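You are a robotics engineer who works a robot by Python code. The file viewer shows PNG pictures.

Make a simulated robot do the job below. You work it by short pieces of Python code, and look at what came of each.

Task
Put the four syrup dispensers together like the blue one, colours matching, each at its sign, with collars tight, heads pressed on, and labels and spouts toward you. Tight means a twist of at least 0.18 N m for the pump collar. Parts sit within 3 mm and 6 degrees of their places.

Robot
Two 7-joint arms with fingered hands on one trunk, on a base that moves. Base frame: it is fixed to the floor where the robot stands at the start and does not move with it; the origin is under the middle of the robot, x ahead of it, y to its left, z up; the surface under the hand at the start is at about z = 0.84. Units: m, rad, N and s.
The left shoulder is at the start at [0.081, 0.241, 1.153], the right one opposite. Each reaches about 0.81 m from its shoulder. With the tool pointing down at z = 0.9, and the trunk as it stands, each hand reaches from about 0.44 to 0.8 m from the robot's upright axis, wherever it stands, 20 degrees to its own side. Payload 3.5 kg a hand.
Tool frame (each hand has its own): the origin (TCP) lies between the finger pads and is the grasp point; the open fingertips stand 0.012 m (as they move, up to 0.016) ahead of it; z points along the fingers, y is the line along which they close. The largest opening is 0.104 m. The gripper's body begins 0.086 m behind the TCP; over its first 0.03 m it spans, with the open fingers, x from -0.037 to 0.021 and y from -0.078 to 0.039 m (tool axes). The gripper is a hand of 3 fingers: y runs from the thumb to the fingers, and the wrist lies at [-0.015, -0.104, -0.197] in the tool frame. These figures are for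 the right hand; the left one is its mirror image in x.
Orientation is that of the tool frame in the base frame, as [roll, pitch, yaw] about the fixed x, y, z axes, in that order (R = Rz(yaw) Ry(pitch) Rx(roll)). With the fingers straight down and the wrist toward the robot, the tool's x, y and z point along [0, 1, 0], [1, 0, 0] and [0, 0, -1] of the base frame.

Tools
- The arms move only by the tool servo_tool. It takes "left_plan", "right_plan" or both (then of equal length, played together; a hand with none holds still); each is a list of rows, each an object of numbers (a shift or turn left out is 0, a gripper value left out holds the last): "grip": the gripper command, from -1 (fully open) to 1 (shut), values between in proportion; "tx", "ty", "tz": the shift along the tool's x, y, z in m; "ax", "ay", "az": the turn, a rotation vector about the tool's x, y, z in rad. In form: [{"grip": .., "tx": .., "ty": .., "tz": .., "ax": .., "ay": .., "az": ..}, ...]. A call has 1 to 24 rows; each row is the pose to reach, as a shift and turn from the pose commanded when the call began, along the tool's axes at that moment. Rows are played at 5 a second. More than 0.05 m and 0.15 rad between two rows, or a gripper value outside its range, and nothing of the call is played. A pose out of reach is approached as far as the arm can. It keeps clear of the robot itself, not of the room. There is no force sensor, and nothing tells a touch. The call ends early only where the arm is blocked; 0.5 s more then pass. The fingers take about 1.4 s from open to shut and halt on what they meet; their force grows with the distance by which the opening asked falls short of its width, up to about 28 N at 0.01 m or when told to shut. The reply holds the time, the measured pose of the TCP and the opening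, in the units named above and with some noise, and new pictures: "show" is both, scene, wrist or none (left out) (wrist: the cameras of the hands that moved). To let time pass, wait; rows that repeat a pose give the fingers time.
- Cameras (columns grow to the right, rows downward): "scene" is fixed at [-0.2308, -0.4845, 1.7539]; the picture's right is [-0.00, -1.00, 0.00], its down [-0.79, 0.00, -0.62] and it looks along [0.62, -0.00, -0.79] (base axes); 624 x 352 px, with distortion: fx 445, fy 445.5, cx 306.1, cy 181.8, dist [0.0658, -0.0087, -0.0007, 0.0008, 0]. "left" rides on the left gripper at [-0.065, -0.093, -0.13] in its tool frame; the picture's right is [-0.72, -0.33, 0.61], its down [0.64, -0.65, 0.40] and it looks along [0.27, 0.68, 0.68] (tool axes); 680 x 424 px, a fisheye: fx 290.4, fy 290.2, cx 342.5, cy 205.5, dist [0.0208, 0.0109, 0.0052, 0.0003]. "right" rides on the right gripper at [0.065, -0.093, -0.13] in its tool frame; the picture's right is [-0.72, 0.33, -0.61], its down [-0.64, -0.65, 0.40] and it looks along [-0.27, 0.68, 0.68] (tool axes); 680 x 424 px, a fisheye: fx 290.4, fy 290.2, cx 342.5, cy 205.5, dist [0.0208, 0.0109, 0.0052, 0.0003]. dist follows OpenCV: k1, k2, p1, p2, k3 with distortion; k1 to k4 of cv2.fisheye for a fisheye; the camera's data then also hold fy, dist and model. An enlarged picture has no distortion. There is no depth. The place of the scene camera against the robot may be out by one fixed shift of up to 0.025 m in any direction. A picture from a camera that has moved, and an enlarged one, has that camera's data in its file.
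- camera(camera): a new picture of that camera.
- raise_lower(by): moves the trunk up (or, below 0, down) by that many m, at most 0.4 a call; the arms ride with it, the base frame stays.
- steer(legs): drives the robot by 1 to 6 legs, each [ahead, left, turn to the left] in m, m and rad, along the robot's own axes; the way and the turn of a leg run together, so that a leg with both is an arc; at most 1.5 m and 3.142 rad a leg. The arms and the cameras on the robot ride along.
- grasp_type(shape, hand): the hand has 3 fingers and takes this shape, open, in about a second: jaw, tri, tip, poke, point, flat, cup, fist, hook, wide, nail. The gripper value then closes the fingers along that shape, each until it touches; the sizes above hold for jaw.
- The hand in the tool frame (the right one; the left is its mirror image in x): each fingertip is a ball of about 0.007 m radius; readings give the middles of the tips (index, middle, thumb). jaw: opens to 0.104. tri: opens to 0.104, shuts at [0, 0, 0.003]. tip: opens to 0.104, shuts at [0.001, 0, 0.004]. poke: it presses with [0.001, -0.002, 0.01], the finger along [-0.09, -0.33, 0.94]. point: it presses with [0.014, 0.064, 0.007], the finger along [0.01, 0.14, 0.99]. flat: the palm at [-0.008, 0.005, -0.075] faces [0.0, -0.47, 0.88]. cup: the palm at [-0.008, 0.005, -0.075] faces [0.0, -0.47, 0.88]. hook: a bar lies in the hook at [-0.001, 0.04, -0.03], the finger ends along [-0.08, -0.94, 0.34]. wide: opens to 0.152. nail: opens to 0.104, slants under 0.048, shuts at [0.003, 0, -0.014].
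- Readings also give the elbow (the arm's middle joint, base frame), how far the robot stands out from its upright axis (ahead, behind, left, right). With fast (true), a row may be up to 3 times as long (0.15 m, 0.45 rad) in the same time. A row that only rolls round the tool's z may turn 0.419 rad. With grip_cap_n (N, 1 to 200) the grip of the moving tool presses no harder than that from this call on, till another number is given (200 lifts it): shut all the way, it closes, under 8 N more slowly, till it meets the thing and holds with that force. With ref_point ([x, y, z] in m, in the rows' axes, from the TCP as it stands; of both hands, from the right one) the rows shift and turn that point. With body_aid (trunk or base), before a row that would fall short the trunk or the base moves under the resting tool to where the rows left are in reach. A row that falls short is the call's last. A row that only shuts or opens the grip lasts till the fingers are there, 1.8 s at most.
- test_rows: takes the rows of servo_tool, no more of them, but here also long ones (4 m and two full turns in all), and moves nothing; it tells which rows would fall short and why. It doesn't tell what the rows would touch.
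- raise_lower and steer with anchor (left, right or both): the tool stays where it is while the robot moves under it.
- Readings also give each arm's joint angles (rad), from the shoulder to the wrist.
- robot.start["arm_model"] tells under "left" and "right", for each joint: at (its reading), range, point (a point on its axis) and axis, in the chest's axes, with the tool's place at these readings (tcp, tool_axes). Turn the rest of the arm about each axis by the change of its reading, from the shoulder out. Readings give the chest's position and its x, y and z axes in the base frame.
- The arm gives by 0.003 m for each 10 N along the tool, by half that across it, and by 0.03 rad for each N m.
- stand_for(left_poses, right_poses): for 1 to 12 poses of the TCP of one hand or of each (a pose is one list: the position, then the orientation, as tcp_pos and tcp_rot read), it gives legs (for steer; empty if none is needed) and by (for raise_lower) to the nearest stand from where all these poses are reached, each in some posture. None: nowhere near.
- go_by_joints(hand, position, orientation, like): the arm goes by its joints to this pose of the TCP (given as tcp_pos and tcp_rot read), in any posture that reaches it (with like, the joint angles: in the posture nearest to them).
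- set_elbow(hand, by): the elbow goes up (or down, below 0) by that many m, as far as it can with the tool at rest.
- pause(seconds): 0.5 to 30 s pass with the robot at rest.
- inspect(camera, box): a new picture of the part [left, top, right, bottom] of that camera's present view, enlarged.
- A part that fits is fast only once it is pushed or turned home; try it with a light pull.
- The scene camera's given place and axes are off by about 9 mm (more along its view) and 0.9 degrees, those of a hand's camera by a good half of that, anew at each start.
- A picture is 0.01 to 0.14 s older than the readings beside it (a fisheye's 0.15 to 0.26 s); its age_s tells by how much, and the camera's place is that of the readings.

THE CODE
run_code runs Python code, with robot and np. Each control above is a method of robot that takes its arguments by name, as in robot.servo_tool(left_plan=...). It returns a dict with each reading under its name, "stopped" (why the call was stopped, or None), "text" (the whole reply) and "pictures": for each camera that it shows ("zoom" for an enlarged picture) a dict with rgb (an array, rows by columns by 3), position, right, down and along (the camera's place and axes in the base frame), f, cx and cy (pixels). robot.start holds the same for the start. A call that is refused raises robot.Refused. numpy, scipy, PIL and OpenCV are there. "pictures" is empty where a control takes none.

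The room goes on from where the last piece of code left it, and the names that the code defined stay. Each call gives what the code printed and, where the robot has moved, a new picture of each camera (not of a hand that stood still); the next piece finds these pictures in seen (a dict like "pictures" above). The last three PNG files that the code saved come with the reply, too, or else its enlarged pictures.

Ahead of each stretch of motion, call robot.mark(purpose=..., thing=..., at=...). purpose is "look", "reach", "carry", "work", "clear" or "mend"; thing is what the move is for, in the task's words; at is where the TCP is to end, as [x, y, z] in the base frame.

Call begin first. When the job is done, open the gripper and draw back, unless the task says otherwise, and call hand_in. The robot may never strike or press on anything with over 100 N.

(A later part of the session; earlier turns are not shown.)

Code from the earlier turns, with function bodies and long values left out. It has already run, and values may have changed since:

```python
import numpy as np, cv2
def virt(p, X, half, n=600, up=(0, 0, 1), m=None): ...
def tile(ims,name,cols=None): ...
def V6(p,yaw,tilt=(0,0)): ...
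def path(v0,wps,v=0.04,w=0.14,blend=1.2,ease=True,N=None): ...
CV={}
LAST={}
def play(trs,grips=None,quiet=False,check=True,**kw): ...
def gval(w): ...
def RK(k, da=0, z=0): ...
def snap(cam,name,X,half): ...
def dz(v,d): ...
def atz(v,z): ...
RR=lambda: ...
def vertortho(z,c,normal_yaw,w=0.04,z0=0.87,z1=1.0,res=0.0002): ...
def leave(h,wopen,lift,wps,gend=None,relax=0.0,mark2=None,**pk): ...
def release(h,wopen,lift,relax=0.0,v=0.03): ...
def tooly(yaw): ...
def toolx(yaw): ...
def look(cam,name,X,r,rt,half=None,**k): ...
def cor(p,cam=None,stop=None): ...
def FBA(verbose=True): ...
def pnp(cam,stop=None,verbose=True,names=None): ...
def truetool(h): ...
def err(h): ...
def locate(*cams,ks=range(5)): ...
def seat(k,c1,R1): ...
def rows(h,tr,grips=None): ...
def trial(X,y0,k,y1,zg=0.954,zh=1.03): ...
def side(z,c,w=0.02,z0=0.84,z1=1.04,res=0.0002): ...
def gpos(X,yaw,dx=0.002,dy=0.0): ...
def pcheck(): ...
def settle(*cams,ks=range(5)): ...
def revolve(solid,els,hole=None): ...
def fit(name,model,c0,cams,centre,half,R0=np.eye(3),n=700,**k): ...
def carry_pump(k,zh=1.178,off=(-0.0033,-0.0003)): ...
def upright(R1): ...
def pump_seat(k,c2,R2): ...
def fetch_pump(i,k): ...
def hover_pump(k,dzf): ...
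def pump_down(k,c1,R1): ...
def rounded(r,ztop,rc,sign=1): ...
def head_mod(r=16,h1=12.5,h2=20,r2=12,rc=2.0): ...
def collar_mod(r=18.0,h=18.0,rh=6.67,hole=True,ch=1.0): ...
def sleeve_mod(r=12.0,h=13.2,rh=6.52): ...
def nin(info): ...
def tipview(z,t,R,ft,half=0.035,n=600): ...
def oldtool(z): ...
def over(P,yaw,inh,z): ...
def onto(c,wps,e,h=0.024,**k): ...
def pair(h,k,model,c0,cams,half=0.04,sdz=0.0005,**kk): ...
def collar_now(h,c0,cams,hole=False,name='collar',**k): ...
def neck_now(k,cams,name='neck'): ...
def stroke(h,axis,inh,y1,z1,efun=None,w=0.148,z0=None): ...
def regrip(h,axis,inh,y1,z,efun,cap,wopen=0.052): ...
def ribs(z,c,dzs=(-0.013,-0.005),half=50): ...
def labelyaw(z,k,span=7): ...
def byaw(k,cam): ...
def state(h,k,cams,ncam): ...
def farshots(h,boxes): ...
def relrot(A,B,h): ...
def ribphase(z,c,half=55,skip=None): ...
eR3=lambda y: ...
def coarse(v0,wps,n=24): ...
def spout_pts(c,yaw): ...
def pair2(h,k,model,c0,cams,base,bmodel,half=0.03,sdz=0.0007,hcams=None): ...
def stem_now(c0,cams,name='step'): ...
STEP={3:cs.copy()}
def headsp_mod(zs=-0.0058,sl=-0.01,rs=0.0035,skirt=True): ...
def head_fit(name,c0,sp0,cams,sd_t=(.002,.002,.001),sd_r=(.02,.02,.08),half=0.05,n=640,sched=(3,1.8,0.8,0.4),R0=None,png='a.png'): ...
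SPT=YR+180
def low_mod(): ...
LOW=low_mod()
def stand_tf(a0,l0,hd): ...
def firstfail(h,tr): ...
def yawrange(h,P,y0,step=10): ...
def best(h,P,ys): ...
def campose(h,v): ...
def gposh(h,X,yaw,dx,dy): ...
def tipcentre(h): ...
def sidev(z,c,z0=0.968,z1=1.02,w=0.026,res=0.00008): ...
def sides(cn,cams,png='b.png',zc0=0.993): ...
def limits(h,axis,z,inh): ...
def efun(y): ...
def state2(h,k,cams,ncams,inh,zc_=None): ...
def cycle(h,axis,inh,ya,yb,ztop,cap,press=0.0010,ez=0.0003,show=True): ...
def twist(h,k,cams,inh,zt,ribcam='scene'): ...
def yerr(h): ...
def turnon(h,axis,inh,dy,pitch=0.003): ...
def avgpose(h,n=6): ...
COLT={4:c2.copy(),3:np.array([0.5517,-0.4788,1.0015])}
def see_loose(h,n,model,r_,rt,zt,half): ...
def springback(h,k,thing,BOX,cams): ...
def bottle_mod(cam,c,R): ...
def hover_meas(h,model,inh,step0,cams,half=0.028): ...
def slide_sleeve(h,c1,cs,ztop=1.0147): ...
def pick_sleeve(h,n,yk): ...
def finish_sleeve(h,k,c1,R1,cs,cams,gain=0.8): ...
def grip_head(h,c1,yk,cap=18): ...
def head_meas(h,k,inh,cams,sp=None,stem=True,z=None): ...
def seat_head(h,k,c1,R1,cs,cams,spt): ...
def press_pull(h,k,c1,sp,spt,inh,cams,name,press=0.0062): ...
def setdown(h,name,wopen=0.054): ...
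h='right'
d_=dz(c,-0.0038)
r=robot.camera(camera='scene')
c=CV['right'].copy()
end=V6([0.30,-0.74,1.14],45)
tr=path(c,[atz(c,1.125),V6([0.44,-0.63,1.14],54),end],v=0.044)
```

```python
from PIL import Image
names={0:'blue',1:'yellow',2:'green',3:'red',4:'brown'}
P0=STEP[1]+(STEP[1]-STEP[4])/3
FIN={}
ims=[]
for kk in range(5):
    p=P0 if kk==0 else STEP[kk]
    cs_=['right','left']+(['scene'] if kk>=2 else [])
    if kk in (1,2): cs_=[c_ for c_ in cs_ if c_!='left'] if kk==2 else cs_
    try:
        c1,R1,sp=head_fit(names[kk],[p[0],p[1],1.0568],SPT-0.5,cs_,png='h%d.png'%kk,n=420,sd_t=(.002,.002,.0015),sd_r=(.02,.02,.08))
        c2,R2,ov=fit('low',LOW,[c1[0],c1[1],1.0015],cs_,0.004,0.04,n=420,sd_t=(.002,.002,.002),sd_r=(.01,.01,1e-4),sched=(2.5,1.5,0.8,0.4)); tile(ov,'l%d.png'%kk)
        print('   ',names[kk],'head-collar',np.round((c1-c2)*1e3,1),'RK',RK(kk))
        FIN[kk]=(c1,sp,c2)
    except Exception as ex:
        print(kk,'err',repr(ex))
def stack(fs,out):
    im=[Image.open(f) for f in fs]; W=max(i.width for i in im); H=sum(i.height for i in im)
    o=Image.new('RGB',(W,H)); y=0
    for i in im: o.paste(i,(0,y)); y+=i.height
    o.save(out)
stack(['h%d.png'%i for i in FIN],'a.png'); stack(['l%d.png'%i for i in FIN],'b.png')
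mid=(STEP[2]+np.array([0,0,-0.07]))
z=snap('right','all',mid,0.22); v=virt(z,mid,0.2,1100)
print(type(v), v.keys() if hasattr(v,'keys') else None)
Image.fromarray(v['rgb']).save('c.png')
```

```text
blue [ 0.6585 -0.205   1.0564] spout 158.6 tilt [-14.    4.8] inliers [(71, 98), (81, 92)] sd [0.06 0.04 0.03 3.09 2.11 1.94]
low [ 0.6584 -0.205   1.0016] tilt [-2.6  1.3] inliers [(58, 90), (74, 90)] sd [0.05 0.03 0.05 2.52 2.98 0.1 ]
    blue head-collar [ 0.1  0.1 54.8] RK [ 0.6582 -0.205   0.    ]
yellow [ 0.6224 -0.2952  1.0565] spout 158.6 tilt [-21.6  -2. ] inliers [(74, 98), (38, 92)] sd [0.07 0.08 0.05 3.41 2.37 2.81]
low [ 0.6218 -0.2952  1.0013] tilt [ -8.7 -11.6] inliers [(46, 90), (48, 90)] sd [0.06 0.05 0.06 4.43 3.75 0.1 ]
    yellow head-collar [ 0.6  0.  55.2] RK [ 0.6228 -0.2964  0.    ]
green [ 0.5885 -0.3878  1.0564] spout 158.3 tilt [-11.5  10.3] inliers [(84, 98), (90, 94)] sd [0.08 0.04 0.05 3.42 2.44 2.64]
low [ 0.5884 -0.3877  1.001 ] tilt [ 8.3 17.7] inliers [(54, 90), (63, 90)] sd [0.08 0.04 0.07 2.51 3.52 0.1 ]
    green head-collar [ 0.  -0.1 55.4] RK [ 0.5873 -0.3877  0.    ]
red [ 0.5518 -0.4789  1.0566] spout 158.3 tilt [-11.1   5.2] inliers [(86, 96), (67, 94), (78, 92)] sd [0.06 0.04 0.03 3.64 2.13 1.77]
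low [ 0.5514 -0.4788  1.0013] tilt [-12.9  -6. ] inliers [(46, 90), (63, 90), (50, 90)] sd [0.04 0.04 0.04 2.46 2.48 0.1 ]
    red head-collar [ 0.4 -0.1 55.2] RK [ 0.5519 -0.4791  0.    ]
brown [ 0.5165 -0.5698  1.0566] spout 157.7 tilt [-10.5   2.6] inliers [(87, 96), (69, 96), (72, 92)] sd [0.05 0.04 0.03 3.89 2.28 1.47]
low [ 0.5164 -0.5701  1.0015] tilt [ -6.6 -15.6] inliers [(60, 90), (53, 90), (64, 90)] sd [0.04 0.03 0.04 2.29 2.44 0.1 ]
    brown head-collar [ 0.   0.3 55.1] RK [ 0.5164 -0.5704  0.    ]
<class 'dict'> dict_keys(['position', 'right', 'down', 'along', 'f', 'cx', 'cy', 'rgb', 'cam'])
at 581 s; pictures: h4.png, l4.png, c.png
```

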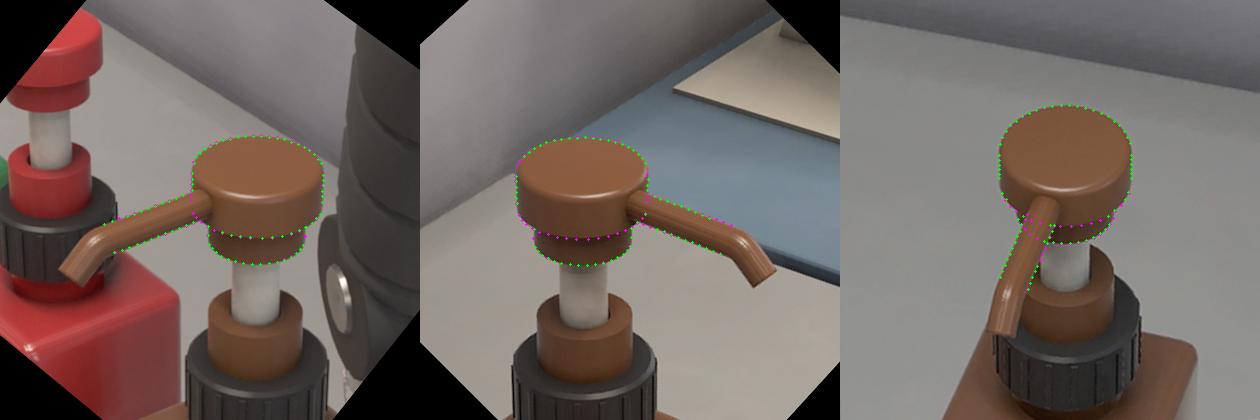

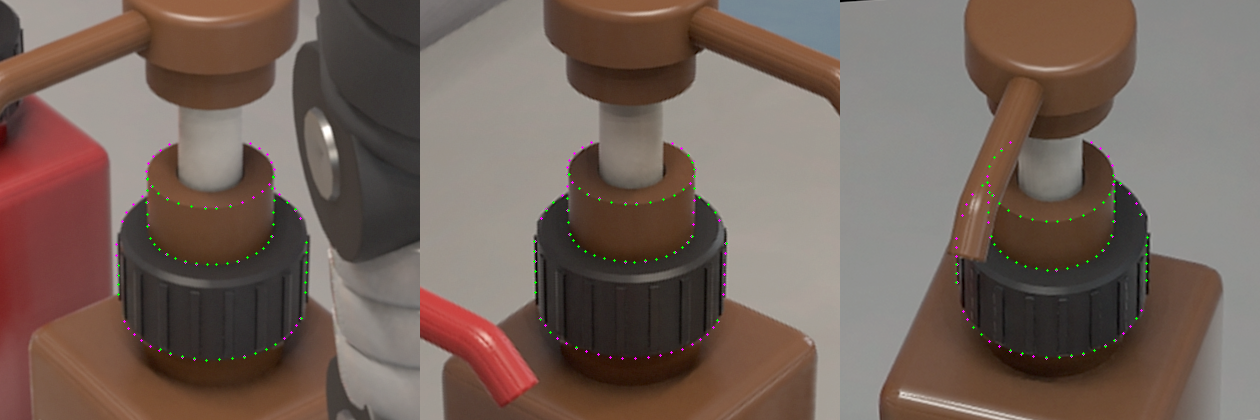

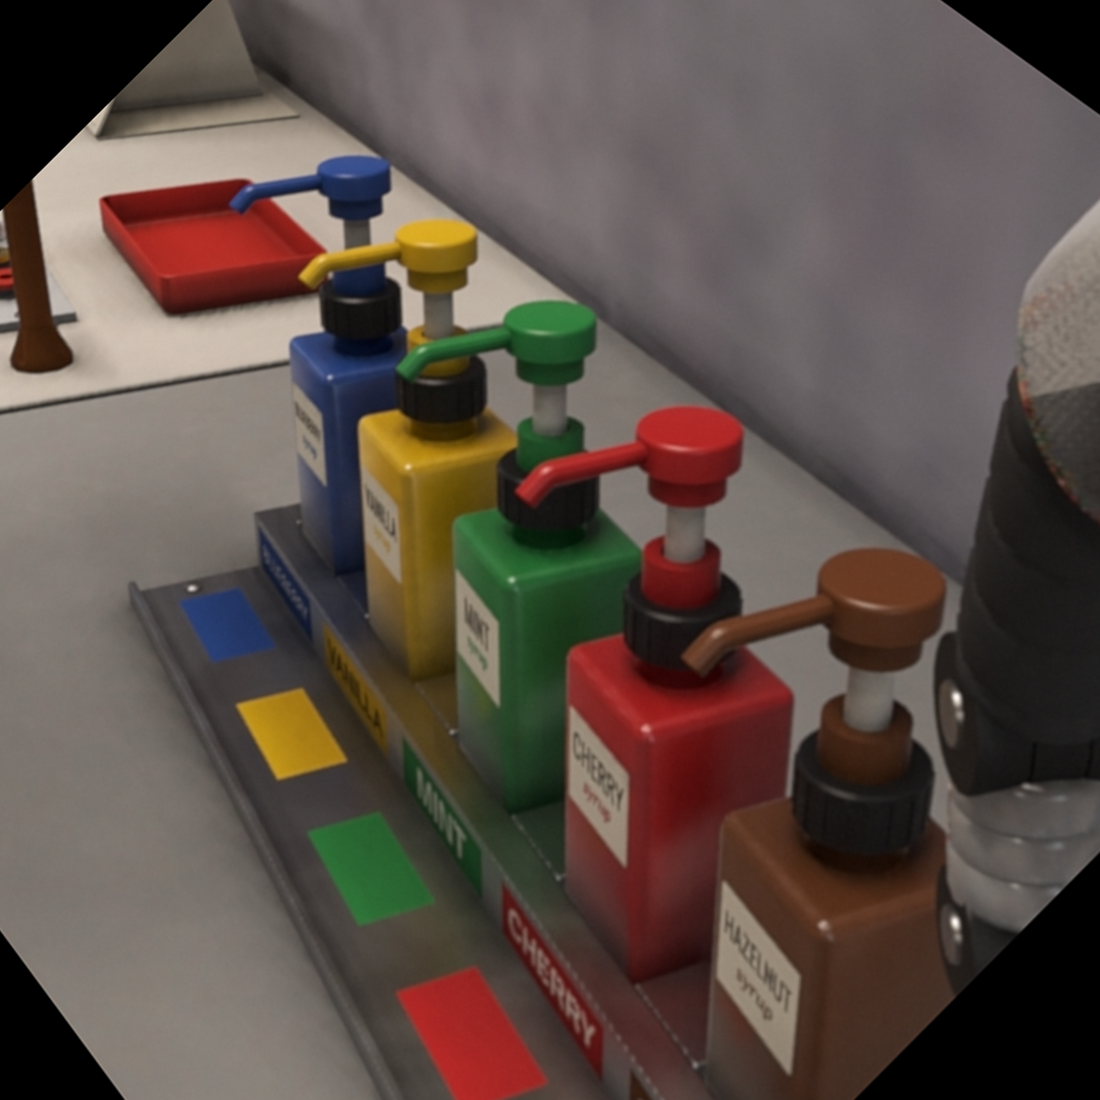

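```python
for kk,cam in [(0,'right'),(1,'right'),(2,'right'),(3,'right'),(4,'right'),(2,'scene'),(3,'scene'),(4,'scene')]:
    try: print(names[kk],cam,byaw(kk,cam))
    except Exception as ex: print(kk,cam,'err',repr(ex))
print(LAST['left_opening'],LAST['right_opening'],CV)
z=snap('scene','all',STEP[3]+np.array([0,0,-0.08]),0.2); Image.fromarray(z['rgb']).save('d.png')
```

```text
blue right [np.float64(-0.5), np.float64(-0.6)]
yellow right [np.float64(-0.4), np.float64(-0.5)]
green right [np.float64(-1.9), np.float64(-1.9)]
red right [np.float64(-0.8), np.float64(-0.9)]
brown right [np.float64(-1.8), np.float64(-1.9)]
green scene [np.float64(-1.8), np.float64(-1.8)]
red scene [np.float64(-0.4), np.float64(-0.9)]
brown scene [np.float64(-1.8), np.float64(-1.9)]
0.054 0.0532 {'left': array([ 0.485 , -0.225 ,  1.16  , -1.3614,  0.    ,  0.    ]), 'right': array([ 0.3   , -0.74  ,  1.14  ,  0.7854,  0.    ,  0.    ])}
at 581 s; pictures: d.png
```

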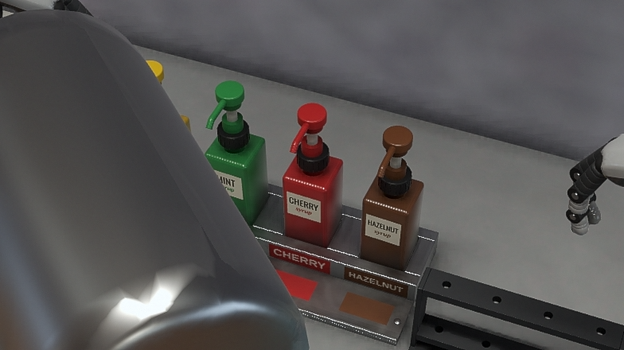

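Request:
hand_in()

```text
Handed in.
```

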